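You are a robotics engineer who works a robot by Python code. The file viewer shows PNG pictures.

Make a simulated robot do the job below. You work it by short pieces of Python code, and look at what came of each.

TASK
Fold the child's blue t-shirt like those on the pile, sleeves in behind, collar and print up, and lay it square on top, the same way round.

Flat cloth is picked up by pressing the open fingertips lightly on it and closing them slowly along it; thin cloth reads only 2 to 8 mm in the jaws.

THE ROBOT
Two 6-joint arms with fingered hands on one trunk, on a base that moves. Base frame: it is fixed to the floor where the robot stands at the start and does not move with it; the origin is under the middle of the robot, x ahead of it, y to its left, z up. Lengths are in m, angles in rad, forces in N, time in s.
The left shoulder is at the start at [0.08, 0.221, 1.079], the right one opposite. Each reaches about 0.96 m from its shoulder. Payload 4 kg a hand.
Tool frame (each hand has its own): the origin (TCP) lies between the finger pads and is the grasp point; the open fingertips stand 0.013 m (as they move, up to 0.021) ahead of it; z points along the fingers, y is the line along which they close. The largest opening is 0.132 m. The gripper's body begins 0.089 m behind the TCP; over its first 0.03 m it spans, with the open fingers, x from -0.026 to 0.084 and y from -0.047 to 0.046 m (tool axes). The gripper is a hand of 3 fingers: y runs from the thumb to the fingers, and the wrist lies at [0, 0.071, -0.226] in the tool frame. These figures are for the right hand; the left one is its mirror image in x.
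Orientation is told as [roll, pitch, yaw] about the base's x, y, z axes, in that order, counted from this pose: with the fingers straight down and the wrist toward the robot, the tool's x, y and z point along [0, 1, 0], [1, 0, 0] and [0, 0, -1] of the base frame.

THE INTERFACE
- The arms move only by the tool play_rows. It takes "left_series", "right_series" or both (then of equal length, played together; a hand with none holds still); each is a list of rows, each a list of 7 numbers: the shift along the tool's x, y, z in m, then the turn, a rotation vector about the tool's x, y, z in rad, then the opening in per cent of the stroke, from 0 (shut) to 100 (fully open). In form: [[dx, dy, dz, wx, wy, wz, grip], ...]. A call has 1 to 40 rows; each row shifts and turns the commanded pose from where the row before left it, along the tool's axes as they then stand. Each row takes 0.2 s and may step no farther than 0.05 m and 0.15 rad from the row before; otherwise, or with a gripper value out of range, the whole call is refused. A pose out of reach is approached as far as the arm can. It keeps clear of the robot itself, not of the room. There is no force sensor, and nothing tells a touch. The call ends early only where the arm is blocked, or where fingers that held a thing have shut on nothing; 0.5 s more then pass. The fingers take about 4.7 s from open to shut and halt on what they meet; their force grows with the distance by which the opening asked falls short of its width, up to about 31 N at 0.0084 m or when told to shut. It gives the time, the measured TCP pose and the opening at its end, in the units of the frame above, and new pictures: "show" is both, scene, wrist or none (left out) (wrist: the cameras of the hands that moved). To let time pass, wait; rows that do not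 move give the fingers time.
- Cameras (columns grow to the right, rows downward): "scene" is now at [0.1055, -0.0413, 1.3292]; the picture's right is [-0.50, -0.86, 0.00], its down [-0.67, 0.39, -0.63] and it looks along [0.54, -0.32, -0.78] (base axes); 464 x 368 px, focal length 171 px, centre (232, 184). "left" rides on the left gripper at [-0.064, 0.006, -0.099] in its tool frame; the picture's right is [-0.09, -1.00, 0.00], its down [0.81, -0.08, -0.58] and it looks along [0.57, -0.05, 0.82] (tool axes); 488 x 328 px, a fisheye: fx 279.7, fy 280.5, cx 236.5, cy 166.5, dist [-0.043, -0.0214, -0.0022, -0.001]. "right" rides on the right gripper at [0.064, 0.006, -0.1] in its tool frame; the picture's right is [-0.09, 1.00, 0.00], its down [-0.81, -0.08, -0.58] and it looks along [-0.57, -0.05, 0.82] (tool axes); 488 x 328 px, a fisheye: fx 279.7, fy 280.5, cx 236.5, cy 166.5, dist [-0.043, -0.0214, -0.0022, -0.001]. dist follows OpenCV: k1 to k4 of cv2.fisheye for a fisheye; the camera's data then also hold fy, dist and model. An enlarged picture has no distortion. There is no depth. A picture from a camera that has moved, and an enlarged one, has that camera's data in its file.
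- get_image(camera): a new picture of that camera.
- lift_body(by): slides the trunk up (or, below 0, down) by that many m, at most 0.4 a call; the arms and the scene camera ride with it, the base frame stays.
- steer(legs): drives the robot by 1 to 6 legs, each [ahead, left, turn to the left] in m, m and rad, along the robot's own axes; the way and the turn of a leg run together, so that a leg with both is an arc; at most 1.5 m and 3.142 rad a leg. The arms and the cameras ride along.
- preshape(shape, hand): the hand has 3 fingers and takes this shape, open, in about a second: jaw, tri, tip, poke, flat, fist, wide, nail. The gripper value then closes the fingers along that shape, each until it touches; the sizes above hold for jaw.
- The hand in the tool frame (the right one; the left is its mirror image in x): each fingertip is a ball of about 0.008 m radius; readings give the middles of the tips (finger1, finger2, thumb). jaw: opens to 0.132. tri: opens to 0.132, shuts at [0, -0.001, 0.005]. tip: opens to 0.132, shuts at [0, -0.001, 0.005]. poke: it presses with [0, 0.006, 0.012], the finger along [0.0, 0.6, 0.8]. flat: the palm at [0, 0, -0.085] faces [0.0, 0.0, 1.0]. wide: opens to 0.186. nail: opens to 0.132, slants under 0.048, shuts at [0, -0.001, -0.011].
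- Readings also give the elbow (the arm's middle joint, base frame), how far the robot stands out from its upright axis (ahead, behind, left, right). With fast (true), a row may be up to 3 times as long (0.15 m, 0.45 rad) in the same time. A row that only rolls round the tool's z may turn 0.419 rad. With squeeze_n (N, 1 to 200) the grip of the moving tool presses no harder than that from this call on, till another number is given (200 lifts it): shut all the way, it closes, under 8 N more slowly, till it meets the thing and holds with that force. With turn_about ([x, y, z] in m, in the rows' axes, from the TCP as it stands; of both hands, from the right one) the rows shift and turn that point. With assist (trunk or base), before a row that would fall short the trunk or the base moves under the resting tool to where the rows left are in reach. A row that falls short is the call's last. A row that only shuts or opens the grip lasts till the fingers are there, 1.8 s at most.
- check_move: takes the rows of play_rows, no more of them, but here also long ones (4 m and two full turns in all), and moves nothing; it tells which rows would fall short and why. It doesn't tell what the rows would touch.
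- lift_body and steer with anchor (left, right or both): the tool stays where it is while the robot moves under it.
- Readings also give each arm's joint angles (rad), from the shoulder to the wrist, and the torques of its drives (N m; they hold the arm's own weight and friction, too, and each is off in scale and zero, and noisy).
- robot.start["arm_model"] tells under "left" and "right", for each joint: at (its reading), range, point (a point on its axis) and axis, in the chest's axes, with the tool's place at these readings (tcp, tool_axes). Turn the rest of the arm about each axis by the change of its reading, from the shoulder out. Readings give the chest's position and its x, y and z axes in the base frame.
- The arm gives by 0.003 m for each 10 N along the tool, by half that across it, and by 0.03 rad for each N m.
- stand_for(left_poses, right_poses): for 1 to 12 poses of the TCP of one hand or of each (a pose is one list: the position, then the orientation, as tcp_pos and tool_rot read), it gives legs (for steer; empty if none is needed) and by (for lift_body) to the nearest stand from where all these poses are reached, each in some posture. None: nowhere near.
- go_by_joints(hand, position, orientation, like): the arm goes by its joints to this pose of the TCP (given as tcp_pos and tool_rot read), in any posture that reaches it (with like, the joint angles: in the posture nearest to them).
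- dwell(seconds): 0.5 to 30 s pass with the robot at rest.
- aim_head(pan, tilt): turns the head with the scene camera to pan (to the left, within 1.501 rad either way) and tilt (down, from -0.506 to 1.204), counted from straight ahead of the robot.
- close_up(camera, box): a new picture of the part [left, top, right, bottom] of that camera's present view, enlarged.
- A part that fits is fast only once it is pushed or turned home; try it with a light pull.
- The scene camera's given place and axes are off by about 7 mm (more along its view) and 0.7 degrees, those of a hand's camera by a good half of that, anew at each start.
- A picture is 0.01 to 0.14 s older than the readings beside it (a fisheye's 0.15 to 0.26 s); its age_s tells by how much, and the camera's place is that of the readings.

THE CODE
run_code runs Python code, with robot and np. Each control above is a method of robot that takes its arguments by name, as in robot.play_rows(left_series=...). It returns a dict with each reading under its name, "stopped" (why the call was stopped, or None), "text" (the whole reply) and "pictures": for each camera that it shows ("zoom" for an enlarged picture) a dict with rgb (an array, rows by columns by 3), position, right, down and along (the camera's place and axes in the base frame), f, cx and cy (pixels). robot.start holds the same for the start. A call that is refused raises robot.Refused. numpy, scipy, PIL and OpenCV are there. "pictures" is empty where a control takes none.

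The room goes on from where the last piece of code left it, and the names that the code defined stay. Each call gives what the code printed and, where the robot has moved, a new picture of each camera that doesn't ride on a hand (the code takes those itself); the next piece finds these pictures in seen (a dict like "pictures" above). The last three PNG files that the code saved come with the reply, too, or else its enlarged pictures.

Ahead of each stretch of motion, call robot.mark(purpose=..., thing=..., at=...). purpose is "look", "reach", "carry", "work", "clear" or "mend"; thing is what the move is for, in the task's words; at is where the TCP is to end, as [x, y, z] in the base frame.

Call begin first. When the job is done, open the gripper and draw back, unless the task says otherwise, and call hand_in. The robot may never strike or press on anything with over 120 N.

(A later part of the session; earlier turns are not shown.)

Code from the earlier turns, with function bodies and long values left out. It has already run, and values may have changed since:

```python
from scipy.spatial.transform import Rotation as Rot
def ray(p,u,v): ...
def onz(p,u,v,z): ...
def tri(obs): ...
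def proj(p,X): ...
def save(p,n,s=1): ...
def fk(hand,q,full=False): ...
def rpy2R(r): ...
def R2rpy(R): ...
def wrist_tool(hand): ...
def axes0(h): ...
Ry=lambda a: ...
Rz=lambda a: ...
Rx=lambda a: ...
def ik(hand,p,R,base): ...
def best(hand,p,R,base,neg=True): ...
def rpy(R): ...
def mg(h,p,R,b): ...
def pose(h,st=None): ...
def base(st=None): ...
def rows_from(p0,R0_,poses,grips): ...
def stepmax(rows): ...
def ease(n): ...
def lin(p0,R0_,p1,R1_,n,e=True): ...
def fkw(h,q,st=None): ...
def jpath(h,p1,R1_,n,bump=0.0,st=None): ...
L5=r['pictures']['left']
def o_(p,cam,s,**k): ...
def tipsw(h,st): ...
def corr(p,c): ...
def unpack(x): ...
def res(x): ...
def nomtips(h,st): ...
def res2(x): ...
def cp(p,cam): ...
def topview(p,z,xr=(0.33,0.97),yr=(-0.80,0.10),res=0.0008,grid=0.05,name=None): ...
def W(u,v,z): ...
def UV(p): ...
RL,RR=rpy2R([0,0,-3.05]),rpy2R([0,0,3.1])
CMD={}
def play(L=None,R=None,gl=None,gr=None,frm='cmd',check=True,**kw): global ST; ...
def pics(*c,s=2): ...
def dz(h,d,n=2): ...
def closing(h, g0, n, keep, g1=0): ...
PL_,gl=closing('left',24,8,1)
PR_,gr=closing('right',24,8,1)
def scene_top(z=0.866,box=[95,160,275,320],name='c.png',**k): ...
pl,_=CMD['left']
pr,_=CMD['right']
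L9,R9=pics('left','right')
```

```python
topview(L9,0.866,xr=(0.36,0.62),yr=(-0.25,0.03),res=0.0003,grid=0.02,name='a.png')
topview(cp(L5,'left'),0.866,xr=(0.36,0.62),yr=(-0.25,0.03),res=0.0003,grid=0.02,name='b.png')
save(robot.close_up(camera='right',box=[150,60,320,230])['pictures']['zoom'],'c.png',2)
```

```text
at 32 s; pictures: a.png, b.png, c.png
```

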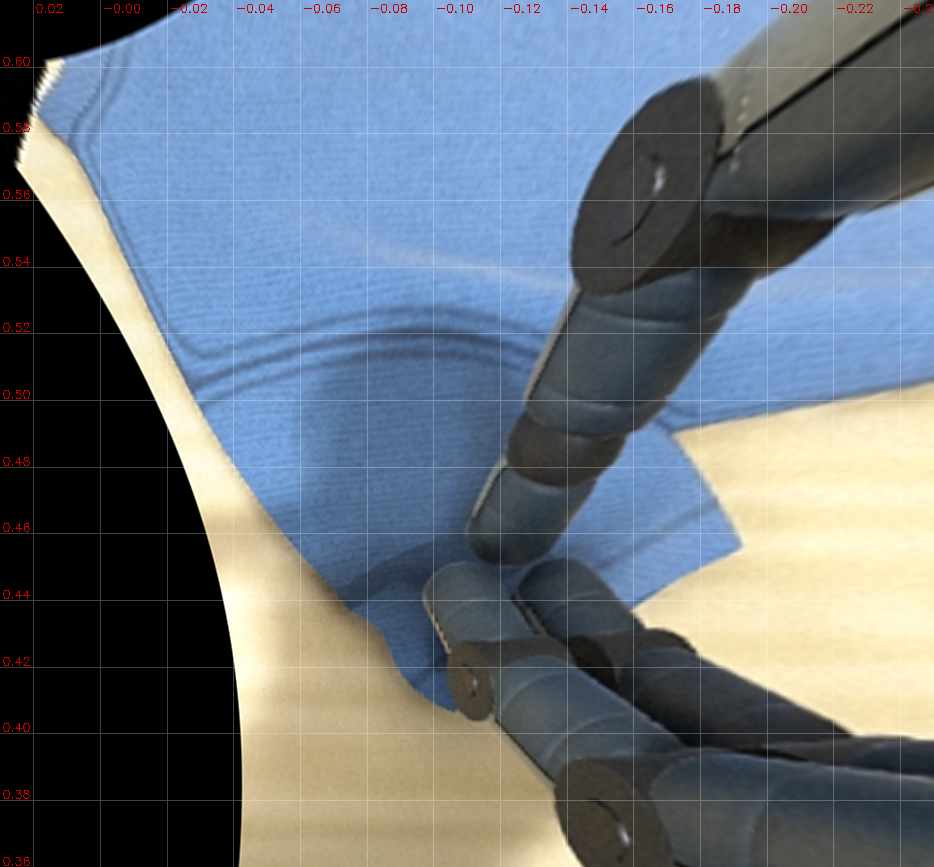

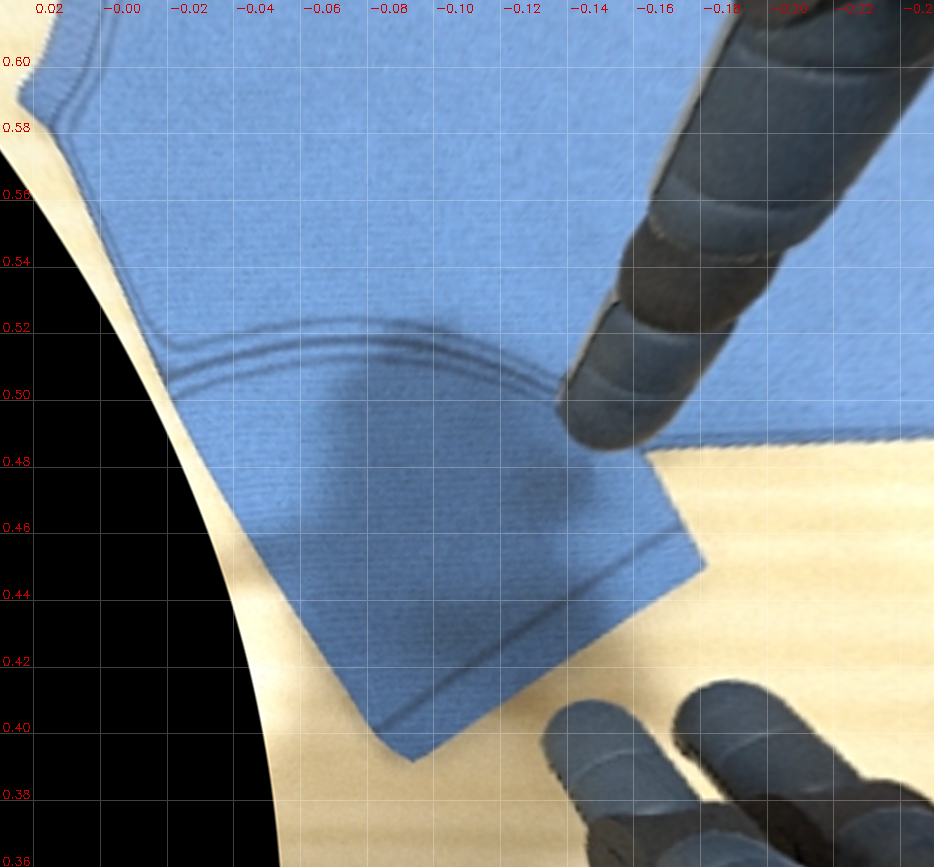

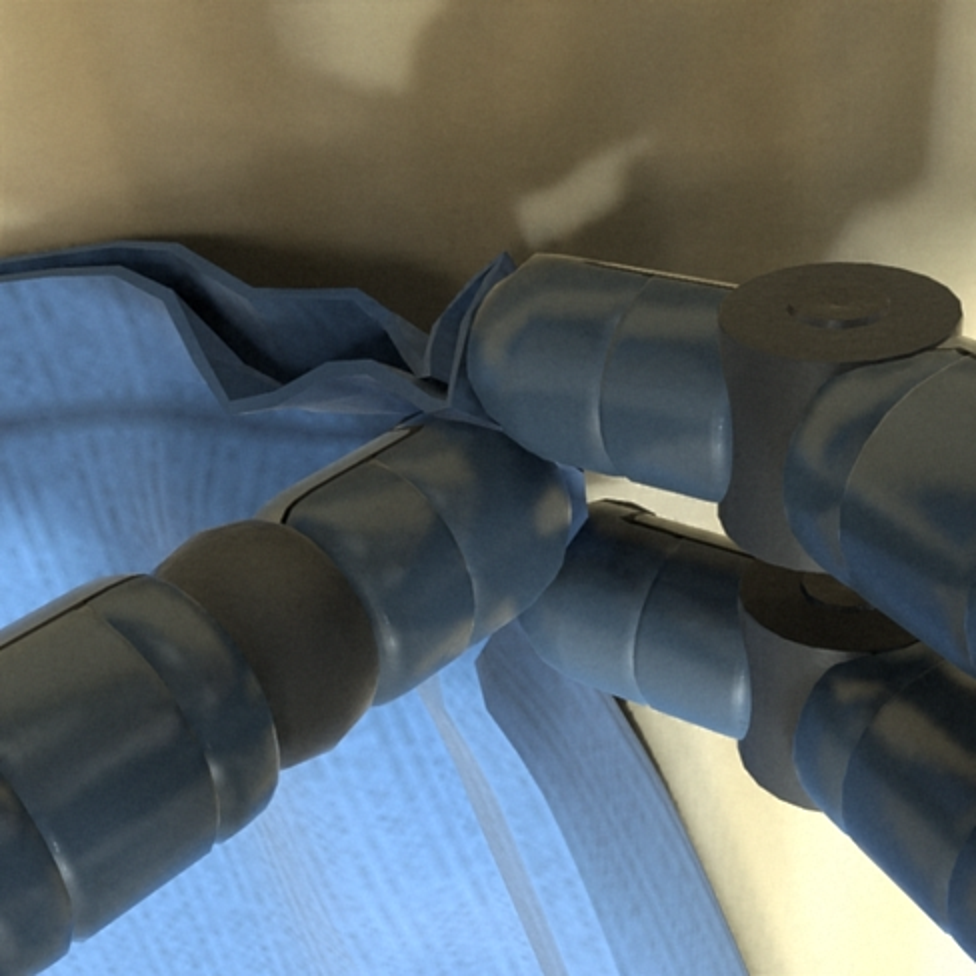

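```python
RLt=Ry(0.045)@RL
off=np.array([0.0015,-0.0023,0])
gL=np.array([0.446,-0.112,0.874])-off
robot.mark(purpose='mend',thing="grip the t-shirt's near sleeve anew",at=list(gL))
p0,_=CMD['left']
P=lin(p0,RL,gL+[0,0,0.018],RLt,8)+lin(gL+[0,0,0.018],RLt,gL,RLt,4)
play(P,None,list(np.linspace(0,31,9)[1:])+[31]*4)
L10,=pics('left')
```

```text
left t 35.5 p [ 0.4467 -0.1116  0.8767] err [ 0.0022 -0.0019  0.0027] rot [ 0.005 -0.006 -0.001] gap 0.04 
  tq [-0.91, -5.09, -1.28, 4.58, -0.04, 0.7, 0.41] tips [[-0.0112, 0.0277, 0.0053], [0.0123, 0.0287, 0.0055], [0.0, -0.0296, 0.0037]]
at 35 s; pictures: scene, a.png
```

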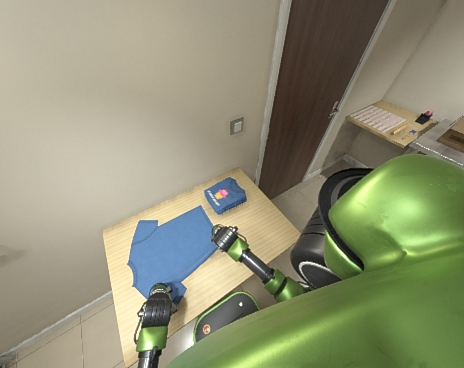

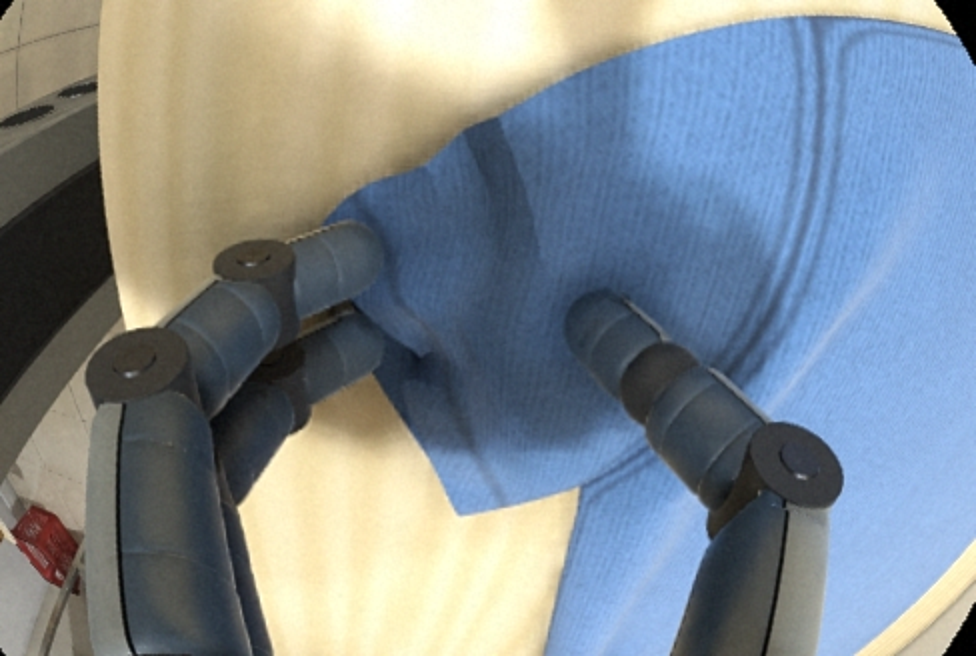

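```python
def closing2(h,g0,n,keep,sink=0.001,tilt=0.05):
    p,R=CMD[h];gs=np.linspace(g0,0,n+1)[1:];P=[]
    yh=R[:,1].copy();yh[2]=0;yh/=np.linalg.norm(yh);ax=np.cross([0,0,1.],-yh)
    for i,g in enumerate(gs):
        t=(i+1)/n
        P.append((p-keep*yh*(g0-max(g,2))/100*0.132/2-np.array([0,0,sink*t*t]),Rot.from_rotvec(ax*tilt*t*t).as_matrix()@R))
    return P+[P[-1]],list(gs)+[0]
PL_,gl=closing2('left',31,10,1)
print(R2rpy(PL_[-1][1]),PL_[-1][1][:,1])
play(PL_,None,gl)
L11,=pics('left')
save(robot.close_up(camera='left',box=[160,70,330,240])['pictures']['zoom'],'b.png',2)
```

```text
[-0.0041 -0.0948 -3.0499] [-0.9913 -0.0911  0.0947]
left t 37.9 p [ 0.4643 -0.1099  0.8735] err [ 0.0007 -0.002   0.0005] rot [-0.001  0.001 -0.003] gap 0.0087 
  tq [-0.33, -2.23, -1.22, 5.85, -0.15, 0.95, 0.28] tips [[-0.0119, 0.0075, 0.0017], [0.0124, 0.0064, 0.0032], [0.0001, -0.0061, 0.0002]]
at 38 s; pictures: scene, a.png, b.png
```

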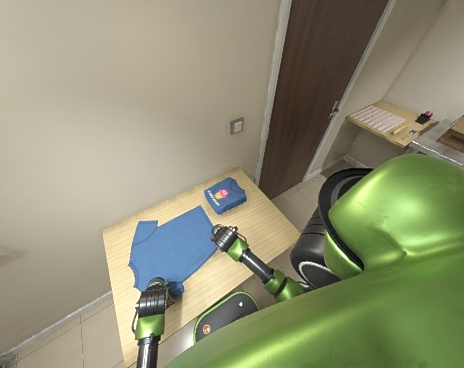

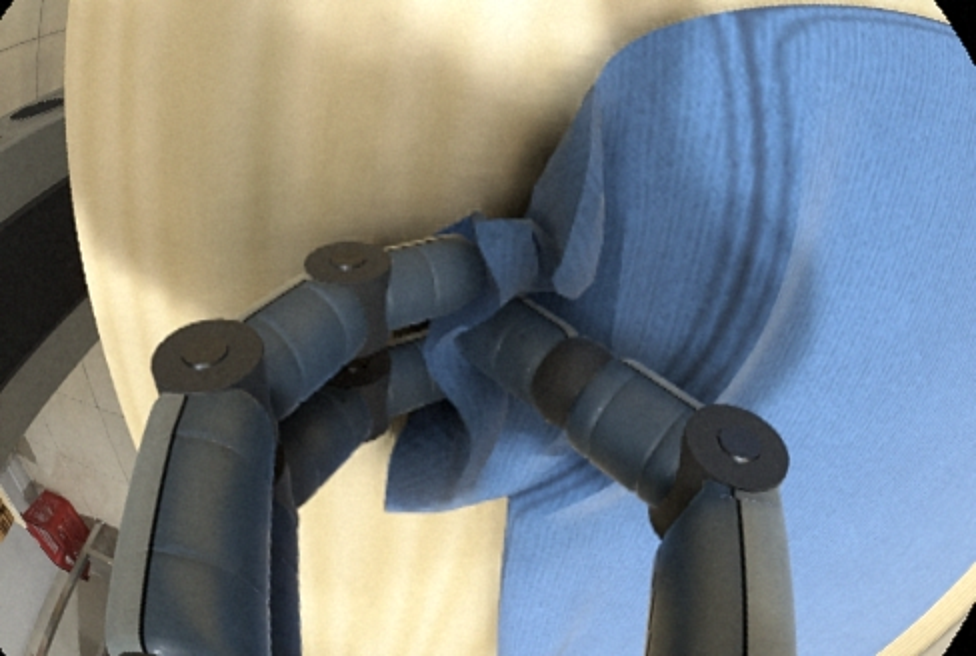

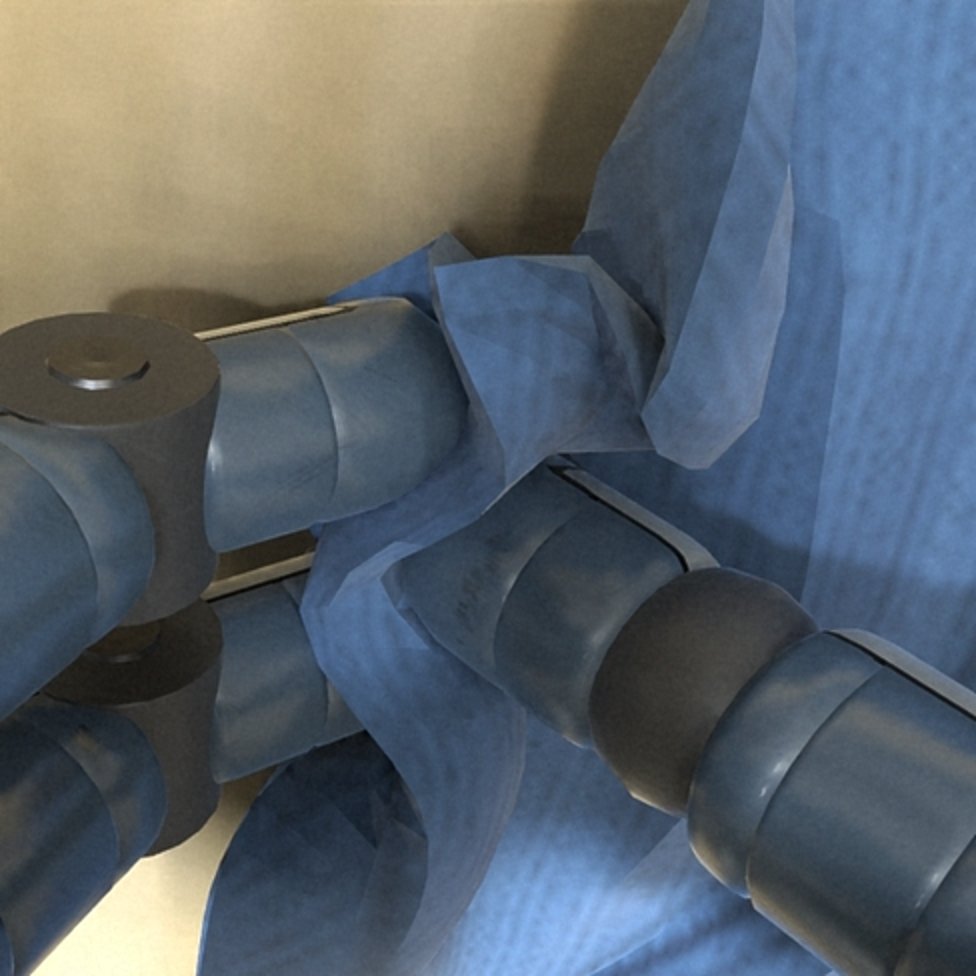

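```python
Z9=scene_top(name='a.png')
def track(p,z=0.866):
    pass
save(Z9,'b.png',2)
```

```text
at 39 s; pictures: a.png, b.png
```

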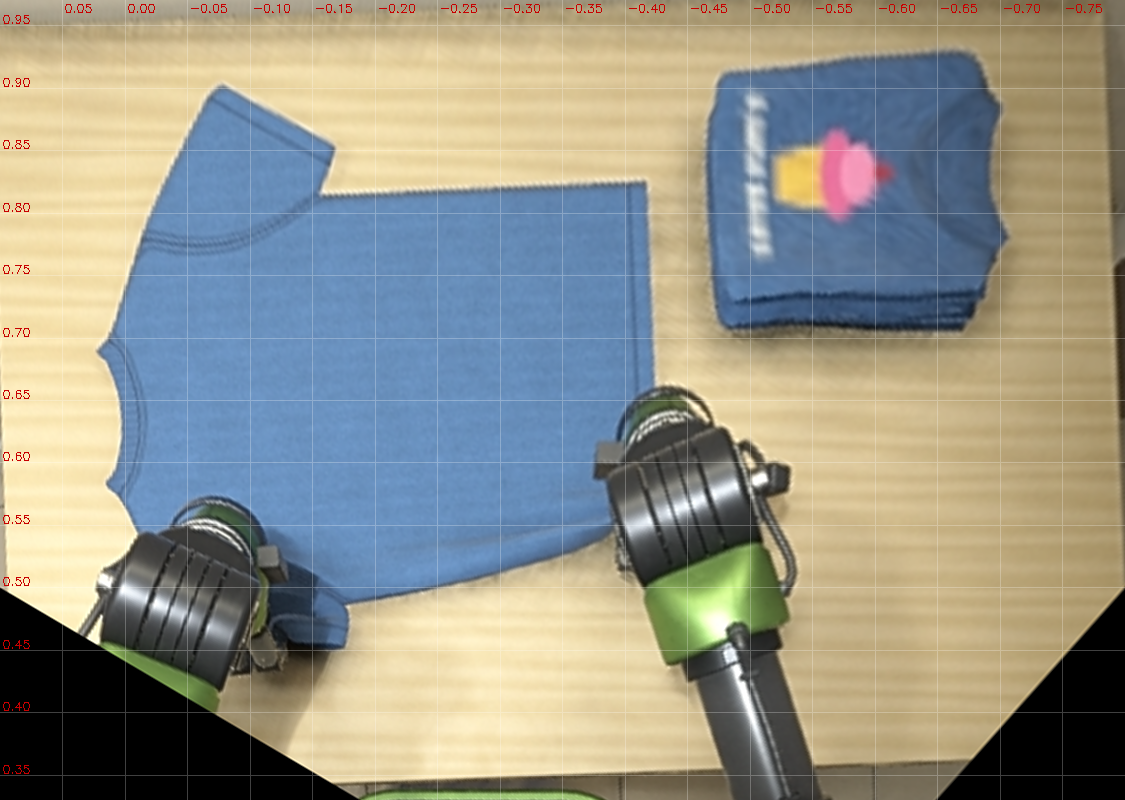

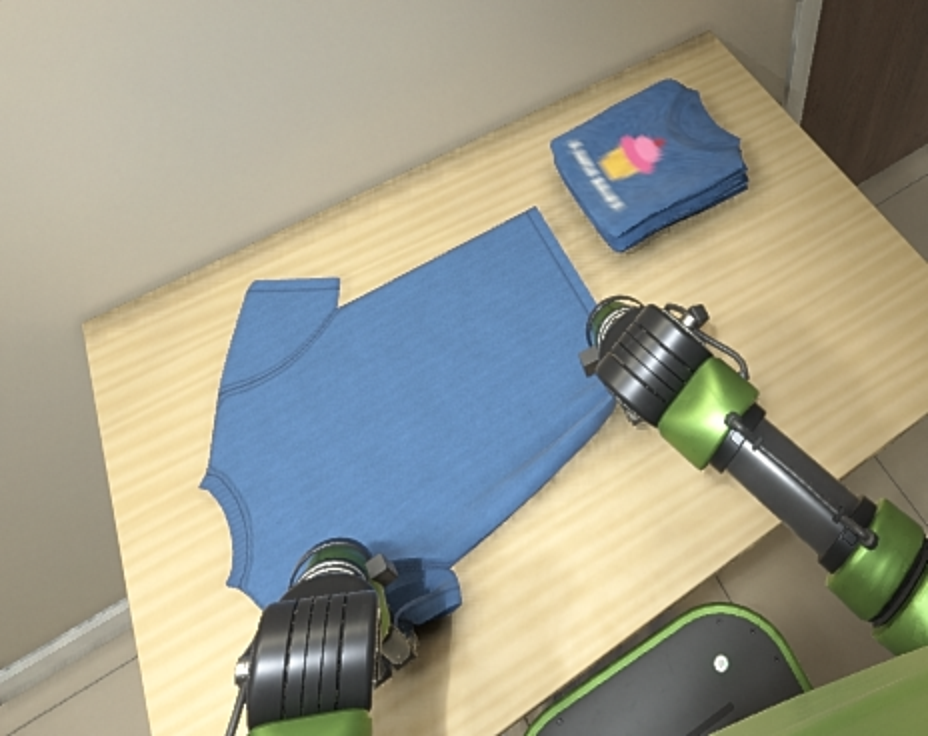

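```python
O=np.array([0.636,0.0185]);ang=0.053;ev=np.array([np.cos(ang),np.sin(ang)]);eu=np.array([ev[1],-ev[0]])
def OFF(h): return pose(h)[0]-CMD[h][0]
offL=np.array([0.0012,-0.002,0]);offR=np.array([0.002,-0.002,-0.001])
def arc(u0,u1,F,r0,r1,h,z0,z1,Rb,t0,t1,ths,sgn=1,off=0):
    P=[]
    for th in ths:
        t=th/np.pi;v=F-sgn*(r0+(r1-r0)*min(1,2*t))*np.cos(th);z=z0+(z1-z0)*t+h*np.sin(th)
        P.append((W(u0+(u1-u0)*t,v,z)-off,Rot.from_rotvec(np.array([-ev[1],ev[0],0])*(t0+(t1-t0)*t)).as_matrix()@Rb))
    return P
print(UV(pose('left')[0]),UV(pose('right')[0]))
ths=np.radians(np.linspace(0,135,16)[1:])
aL=lambda ths,r1=0.122:arc(0.119,0.117,-0.089,0.089,r1,0.098,0.874,0.889,RL,0.095,0.35,ths,off=offL)
aR=lambda ths,r1=0.050:arc(0.422,0.424,-0.089,0.029,r1,0.030,0.8885,0.890,RR,0.0,0.35,ths,off=offR)
PL_,PR_=aL(ths),aR(ths)
print([mg('left',p,R,base()) for p,R in aL(np.radians([45,90,135,180]))],[mg('right',p,R,base()) for p,R in aR(np.radians([45,90,135,180]))])
robot.mark(purpose='work',thing="fold the t-shirt's near side",at=list(PL_[-1][0]))
play(PL_,PR_)
L12,R12=pics('left','right');Z10=scene_top()
```

```text
[ 0.1191 -0.1783] [ 0.4218 -0.1174]
[' 0.25(j7)', ' 0.12(j7)', ' 0.07(j7)', ' 0.06(j7)'] [' 0.24(j7)', ' 0.17(j7)', ' 0.13(j7)', ' 0.11(j7)']
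left t 42.4 p [ 0.6397 -0.0987  0.9543] err [ 0.0014 -0.0017 -0.0002] rot [ 0.003  0.    -0.003] gap 0.0087 
  tq [-0.38, 6.89, -1.14, 6.11, -0.12, 0.92, 0.33] tips [[-0.0119, 0.0075, 0.0017], [0.0124, 0.0064, 0.0032], [0.0001, -0.0061, 0.0002]]
right t 42.4 p [ 0.6055 -0.4078  0.9105] err [ 0.0026 -0.0026 -0.0013] rot [ 0.004 -0.001 -0.004] gap 0.0081 
  tq [1.49, 6.2, -0.08, 8.88, -0.22, 0.0, -0.17] tips [[0.012, 0.0059, 0.0026], [-0.0124, 0.0086, 0.0033], [0.0006, -0.0039, -0.0013]]
at 43 s; pictures: scene, a.png, b.png, c.png
```

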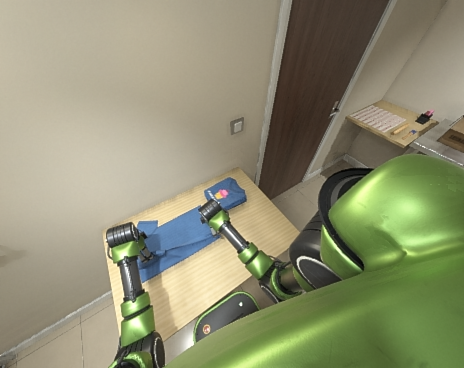

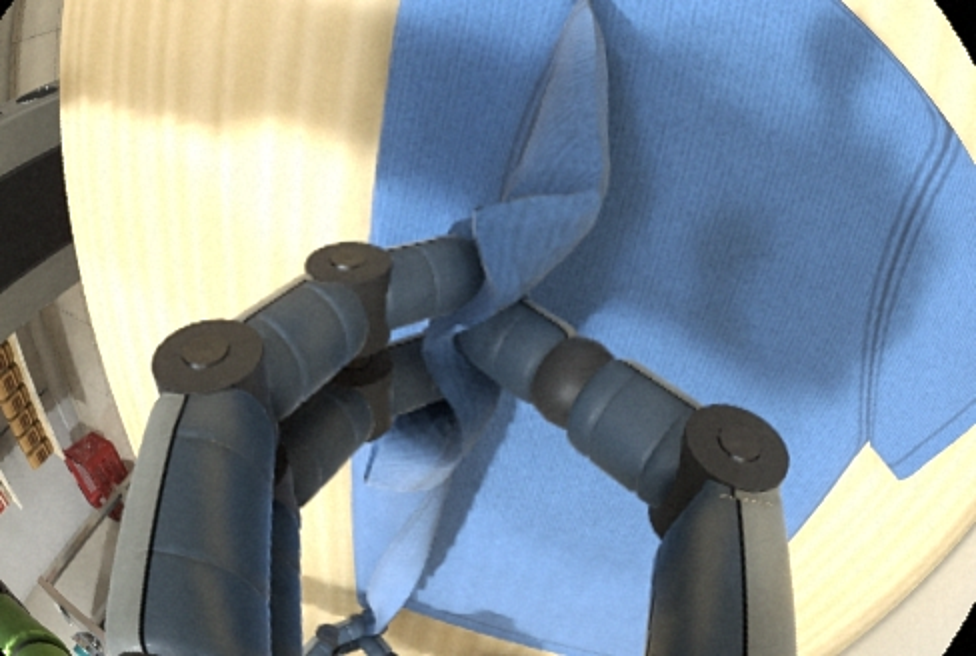

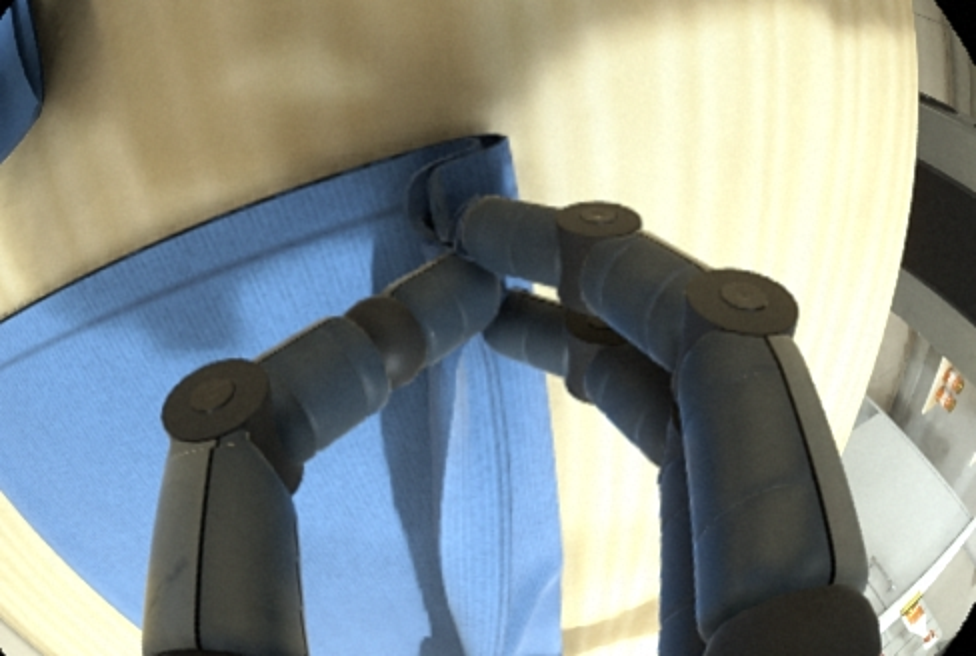

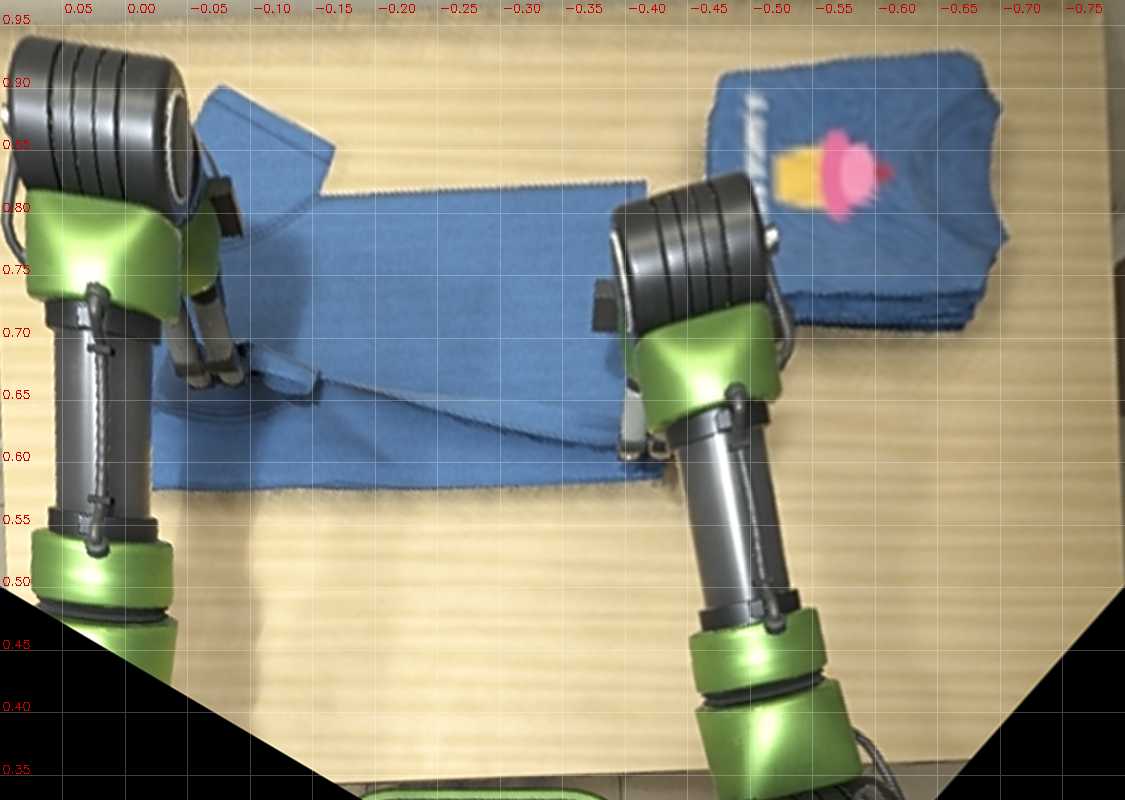

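```python
def uvs(p,pts,z,s=2): return [UV(onz(p,(u+.5)/s-.5,(v+.5)/s-.5,z)).round(4) for u,v in pts]
for z in(0.868,0.875):
    print(z,'L',uvs(L12,[(398,5),(380,150),(372,235),(352,470),(357,595)],z),'R',uvs(R12,[(508,137),(517,190),(547,380),(562,560),(560,650)],z))
print('scene',[UV(onz(Z10,*proj(Z10,[x,y,0.866])[0],0.872)) for x,y in((0.578,-0.03),(0.579,-0.2),(0.587,-0.42))])
save(robot.close_up(camera='right',box=[170,40,310,180])['pictures']['zoom'],'a.png',2)
save(robot.close_up(camera='scene',box=[120,200,240,295])['pictures']['zoom'],'b.png',2.5)
save(robot.close_up(camera='left',box=[130,220,270,328])['pictures']['zoom'],'c.png',2)
```

```text
0.868 L [array([ 0.0586, -0.0636]), array([ 0.1139, -0.0651]), array([ 0.1494, -0.0663]), array([ 0.2941, -0.0758]), array([ 0.4511, -0.0782])] R [array([ 0.4418, -0.0767]), array([ 0.4254, -0.0766]), array([ 0.3528, -0.0768]), array([ 0.2276, -0.0729]), array([ 0.0966, -0.0634])]
0.875 L [array([ 0.0584, -0.0605]), array([ 0.1115, -0.062 ]), array([ 0.1456, -0.0631]), array([ 0.2848, -0.0722]), array([ 0.4358, -0.0746])] R [array([ 0.4439, -0.0747]), array([ 0.4283, -0.0746]), array([ 0.3591, -0.0748]), array([ 0.24  , -0.0711]), array([ 0.1152, -0.0621])]
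scene [array([ 0.0471, -0.0628]), array([ 0.2158, -0.0707]), array([ 0.4344, -0.0744])]
at 47 s; pictures: a.png, b.png, c.png
```

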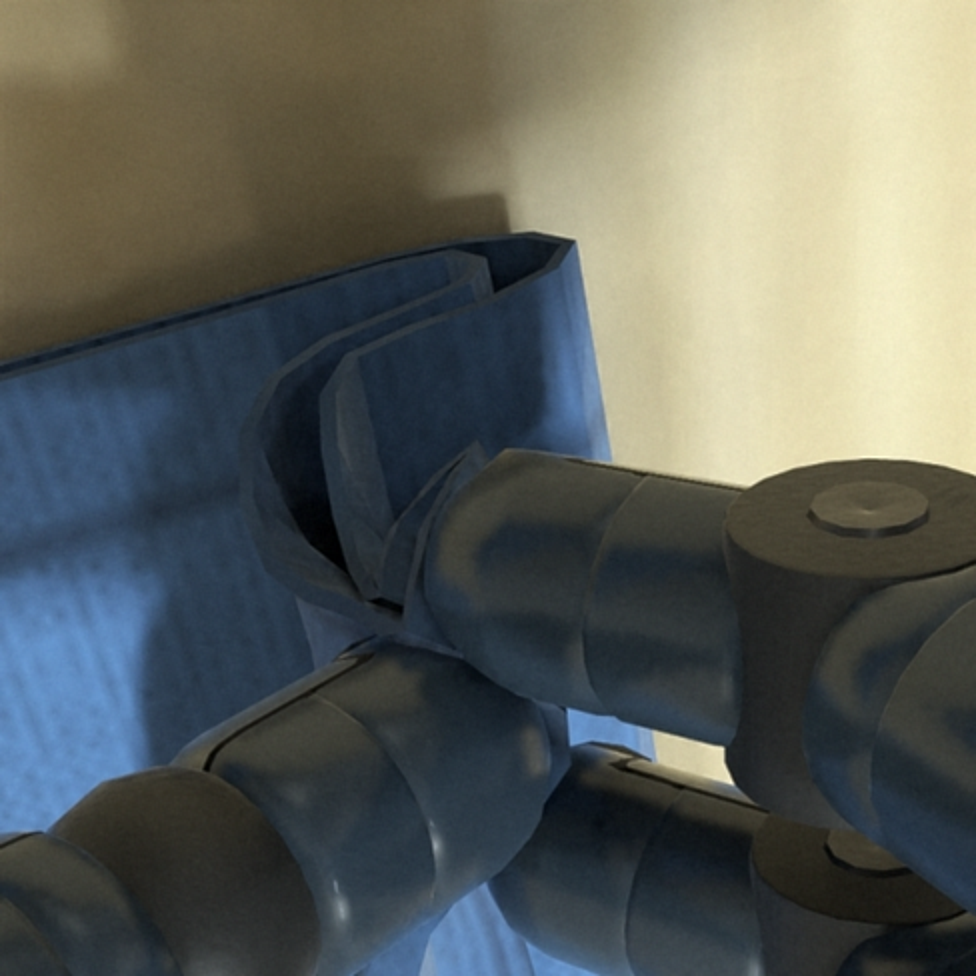

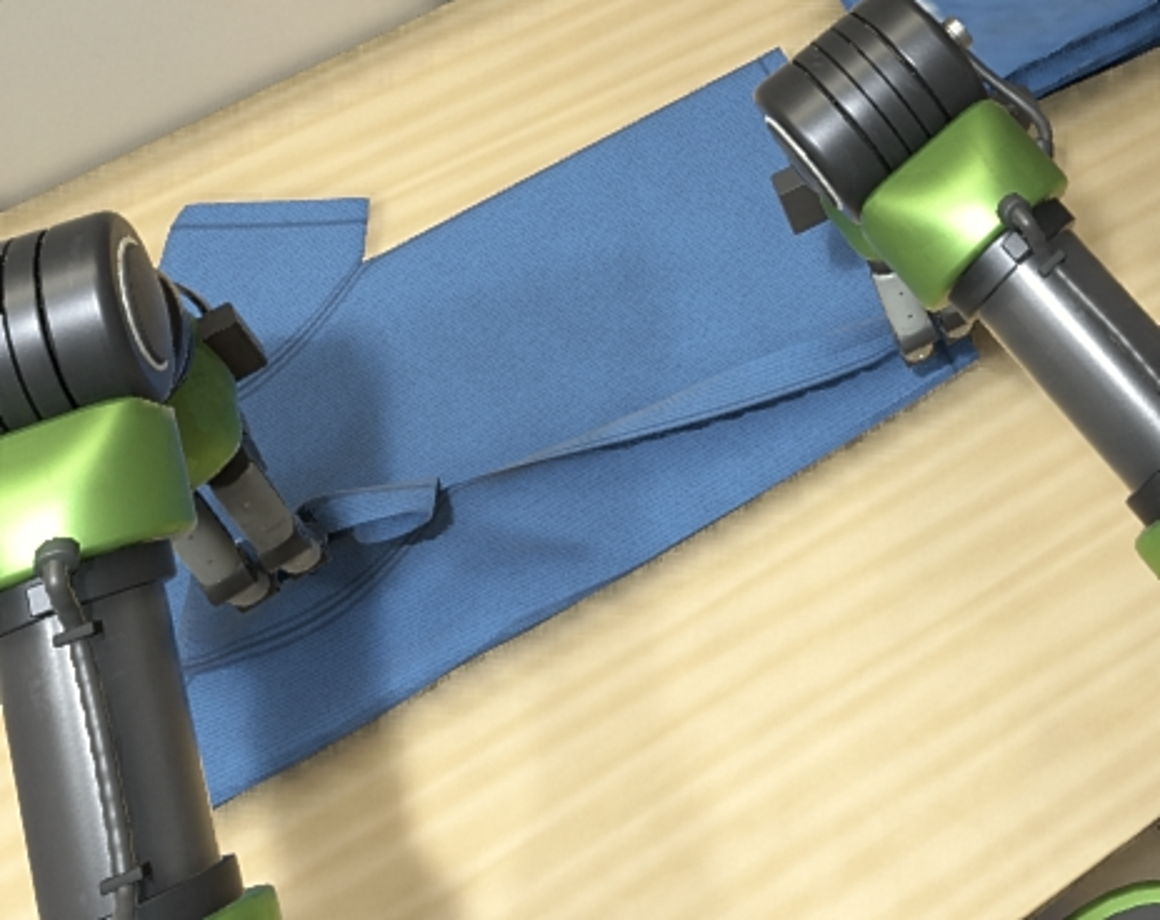

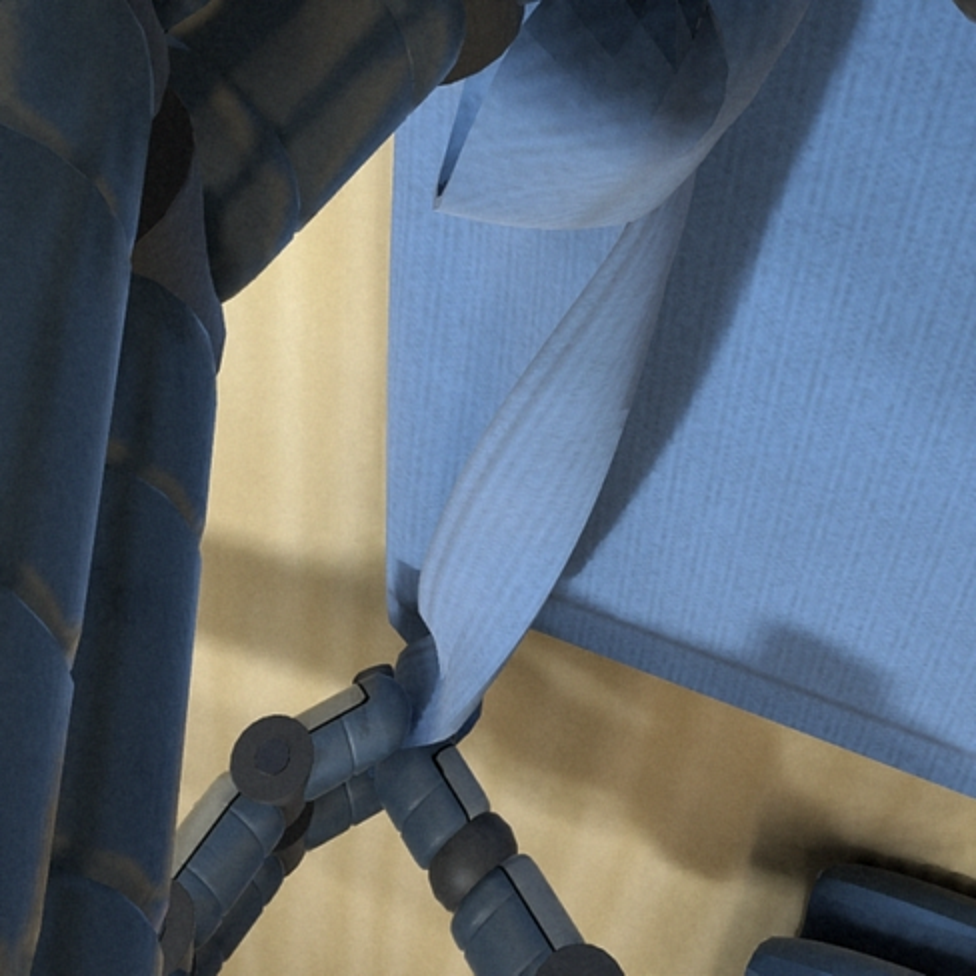

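```python
def tiltR(Rb,t): return Rot.from_rotvec(np.array([-ev[1],ev[0],0])*t).as_matrix()@Rb
def seg(a,b,n,e=True): return lin(a[0],a[1],b[0],b[1],n,e)
ZH=0.875
aL1=(W(0.118,-0.103,ZH+0.101)-offL,tiltR(RL,0.2));aR1=(W(0.423,-0.102,ZH+0.034)-offR,tiltR(RR,0.15))
aL2=(W(0.117,0.002,ZH+0.016)-offL,tiltR(RL,0.35));aR2=(W(0.424,-0.064,ZH+0.014)-offR,tiltR(RR,0.35))
robot.mark(purpose='mend',thing="set the t-shirt's near fold on its line",at=list(aL2[0]))
play(seg(CMD['left'],aL1,8)+seg(aL1,aL2,12),seg(CMD['right'],aR1,8)+seg(aR1,aR2,12))
L13,R13=pics('left','right');Z11=scene_top()
```

```text
left t 51.8 p [ 0.6448 -0.098   0.8907] err [ 0.0018 -0.0018 -0.0003] rot [ 0.004  0.004 -0.003] gap 0.0084 
  tq [-0.92, 7.43, -1.13, 6.13, -0.19, 0.65, 0.28] tips [[-0.0119, 0.0075, 0.0017], [0.0124, 0.0064, 0.0032], [0.0001, -0.0061, 0.0002]]
right t 51.8 p [ 0.5952 -0.4087  0.8881] err [ 0.0026 -0.0024 -0.0019] rot [ 0.006  0.002 -0.003] gap 0.0081 
  tq [2.14, 6.01, -0.34, 9.01, -0.37, -0.05, -0.16] tips [[0.012, 0.0059, 0.0026], [-0.0124, 0.0086, 0.0033], [0.0006, -0.0039, -0.0013]]
at 53 s; pictures: scene, a.png, b.png, c.png
```

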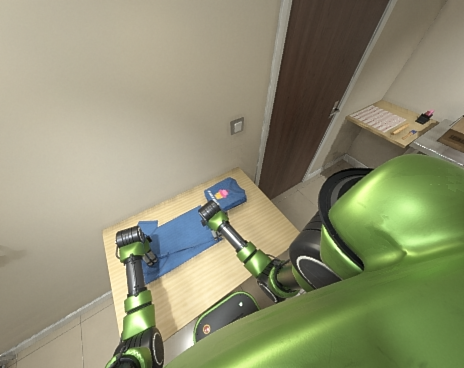

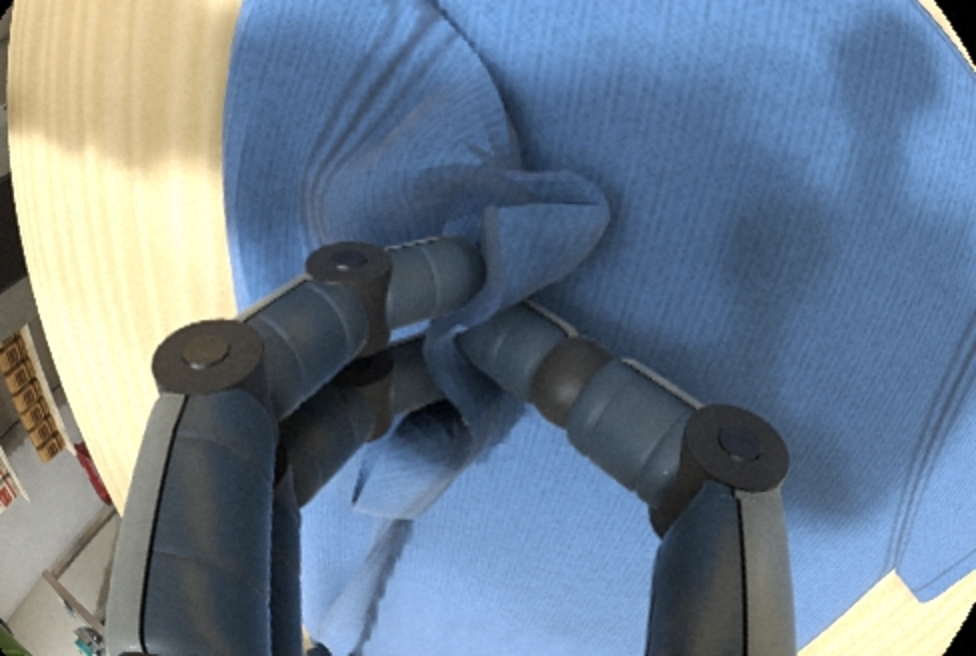

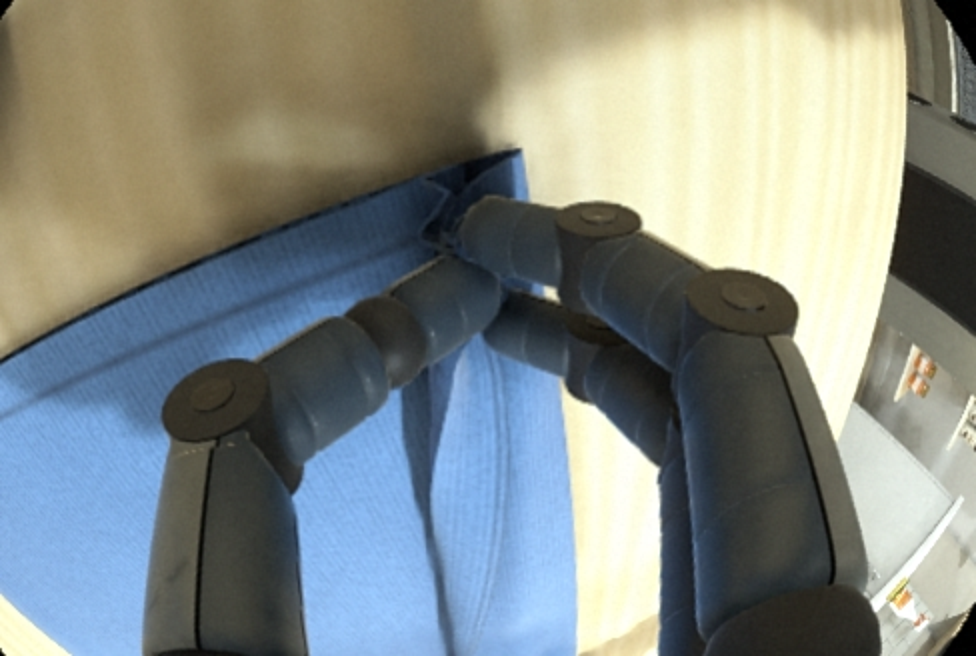

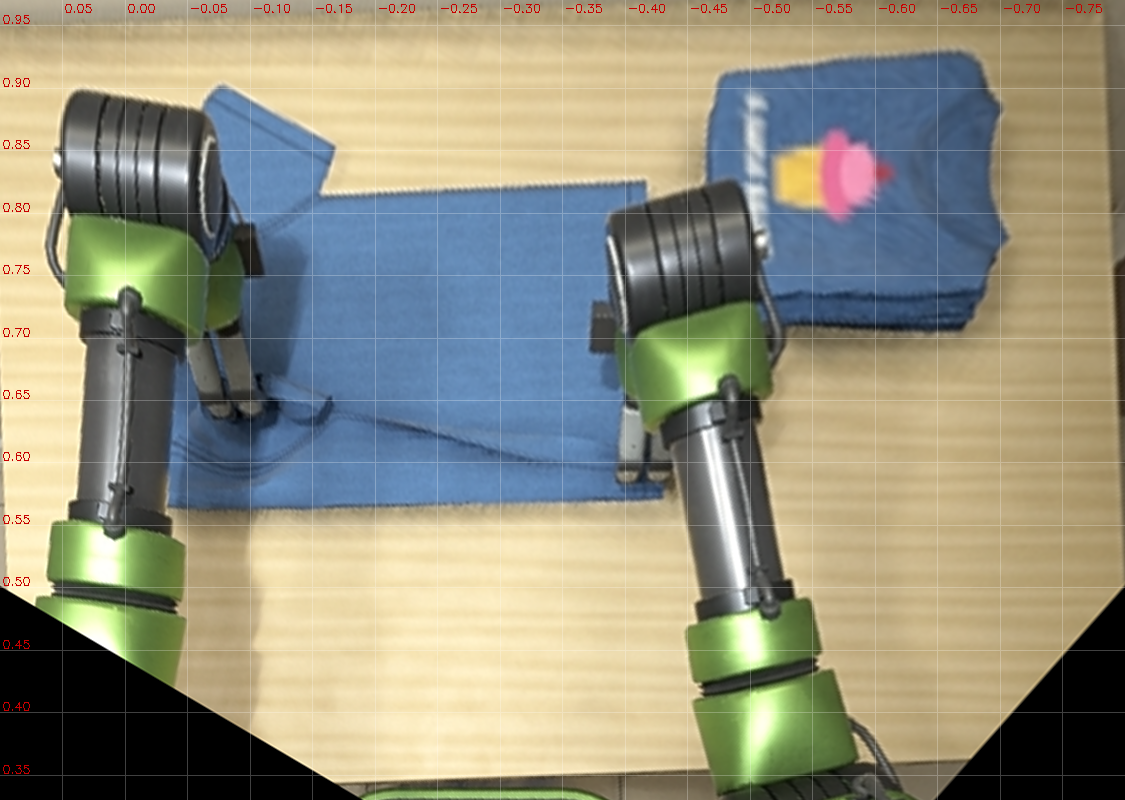

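```python
for z in(0.868,0.875):
    print(z,'L',uvs(L13,[(241,5),(222,150),(236,300),(302,600)],z),'R',uvs(R13,[(521,149),(530,195),(562,380),(575,520),(577,650)],z))
print('scene',[UV(onz(Z11,*proj(Z11,[x,y,0.866])[0],0.870)) for x,y in((0.564,-0.04),(0.563,-0.1),(0.566,-0.2),(0.568,-0.3),(0.571,-0.425))])
save(robot.close_up(camera='right',box=[170,40,310,180])['pictures']['zoom'],'a.png',2)
save(robot.close_up(camera='scene',box=[120,200,240,295])['pictures']['zoom'],'b.png',2.5)
save(robot.close_up(camera='left',box=[90,0,340,280])['pictures']['zoom'],'c.png',2)
```

```text
0.868 L [array([ 0.0562, -0.0827]), array([ 0.1008, -0.0891]), array([ 0.1533, -0.0876]), array([ 0.3623, -0.0828])] R [array([ 0.4441, -0.0874]), array([ 0.4315, -0.0878]), array([ 0.3686, -0.0898]), array([ 0.2906, -0.0894]), array([ 0.1374, -0.0844])]
0.875 L [array([ 0.0559, -0.0761]), array([ 0.0979, -0.0821]), array([ 0.1473, -0.0807]), array([ 0.3437, -0.0762])] R [array([ 0.4465, -0.0845]), array([ 0.4346, -0.0849]), array([ 0.3753, -0.0869]), array([ 0.3018, -0.0865]), array([ 0.1573, -0.0818])]
scene [array([ 0.0557, -0.0764]), array([ 0.1153, -0.0806]), array([ 0.2149, -0.0829]), array([ 0.3144, -0.0862]), array([ 0.4388, -0.0898])]
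at 54 s; pictures: a.png, b.png, c.png
```

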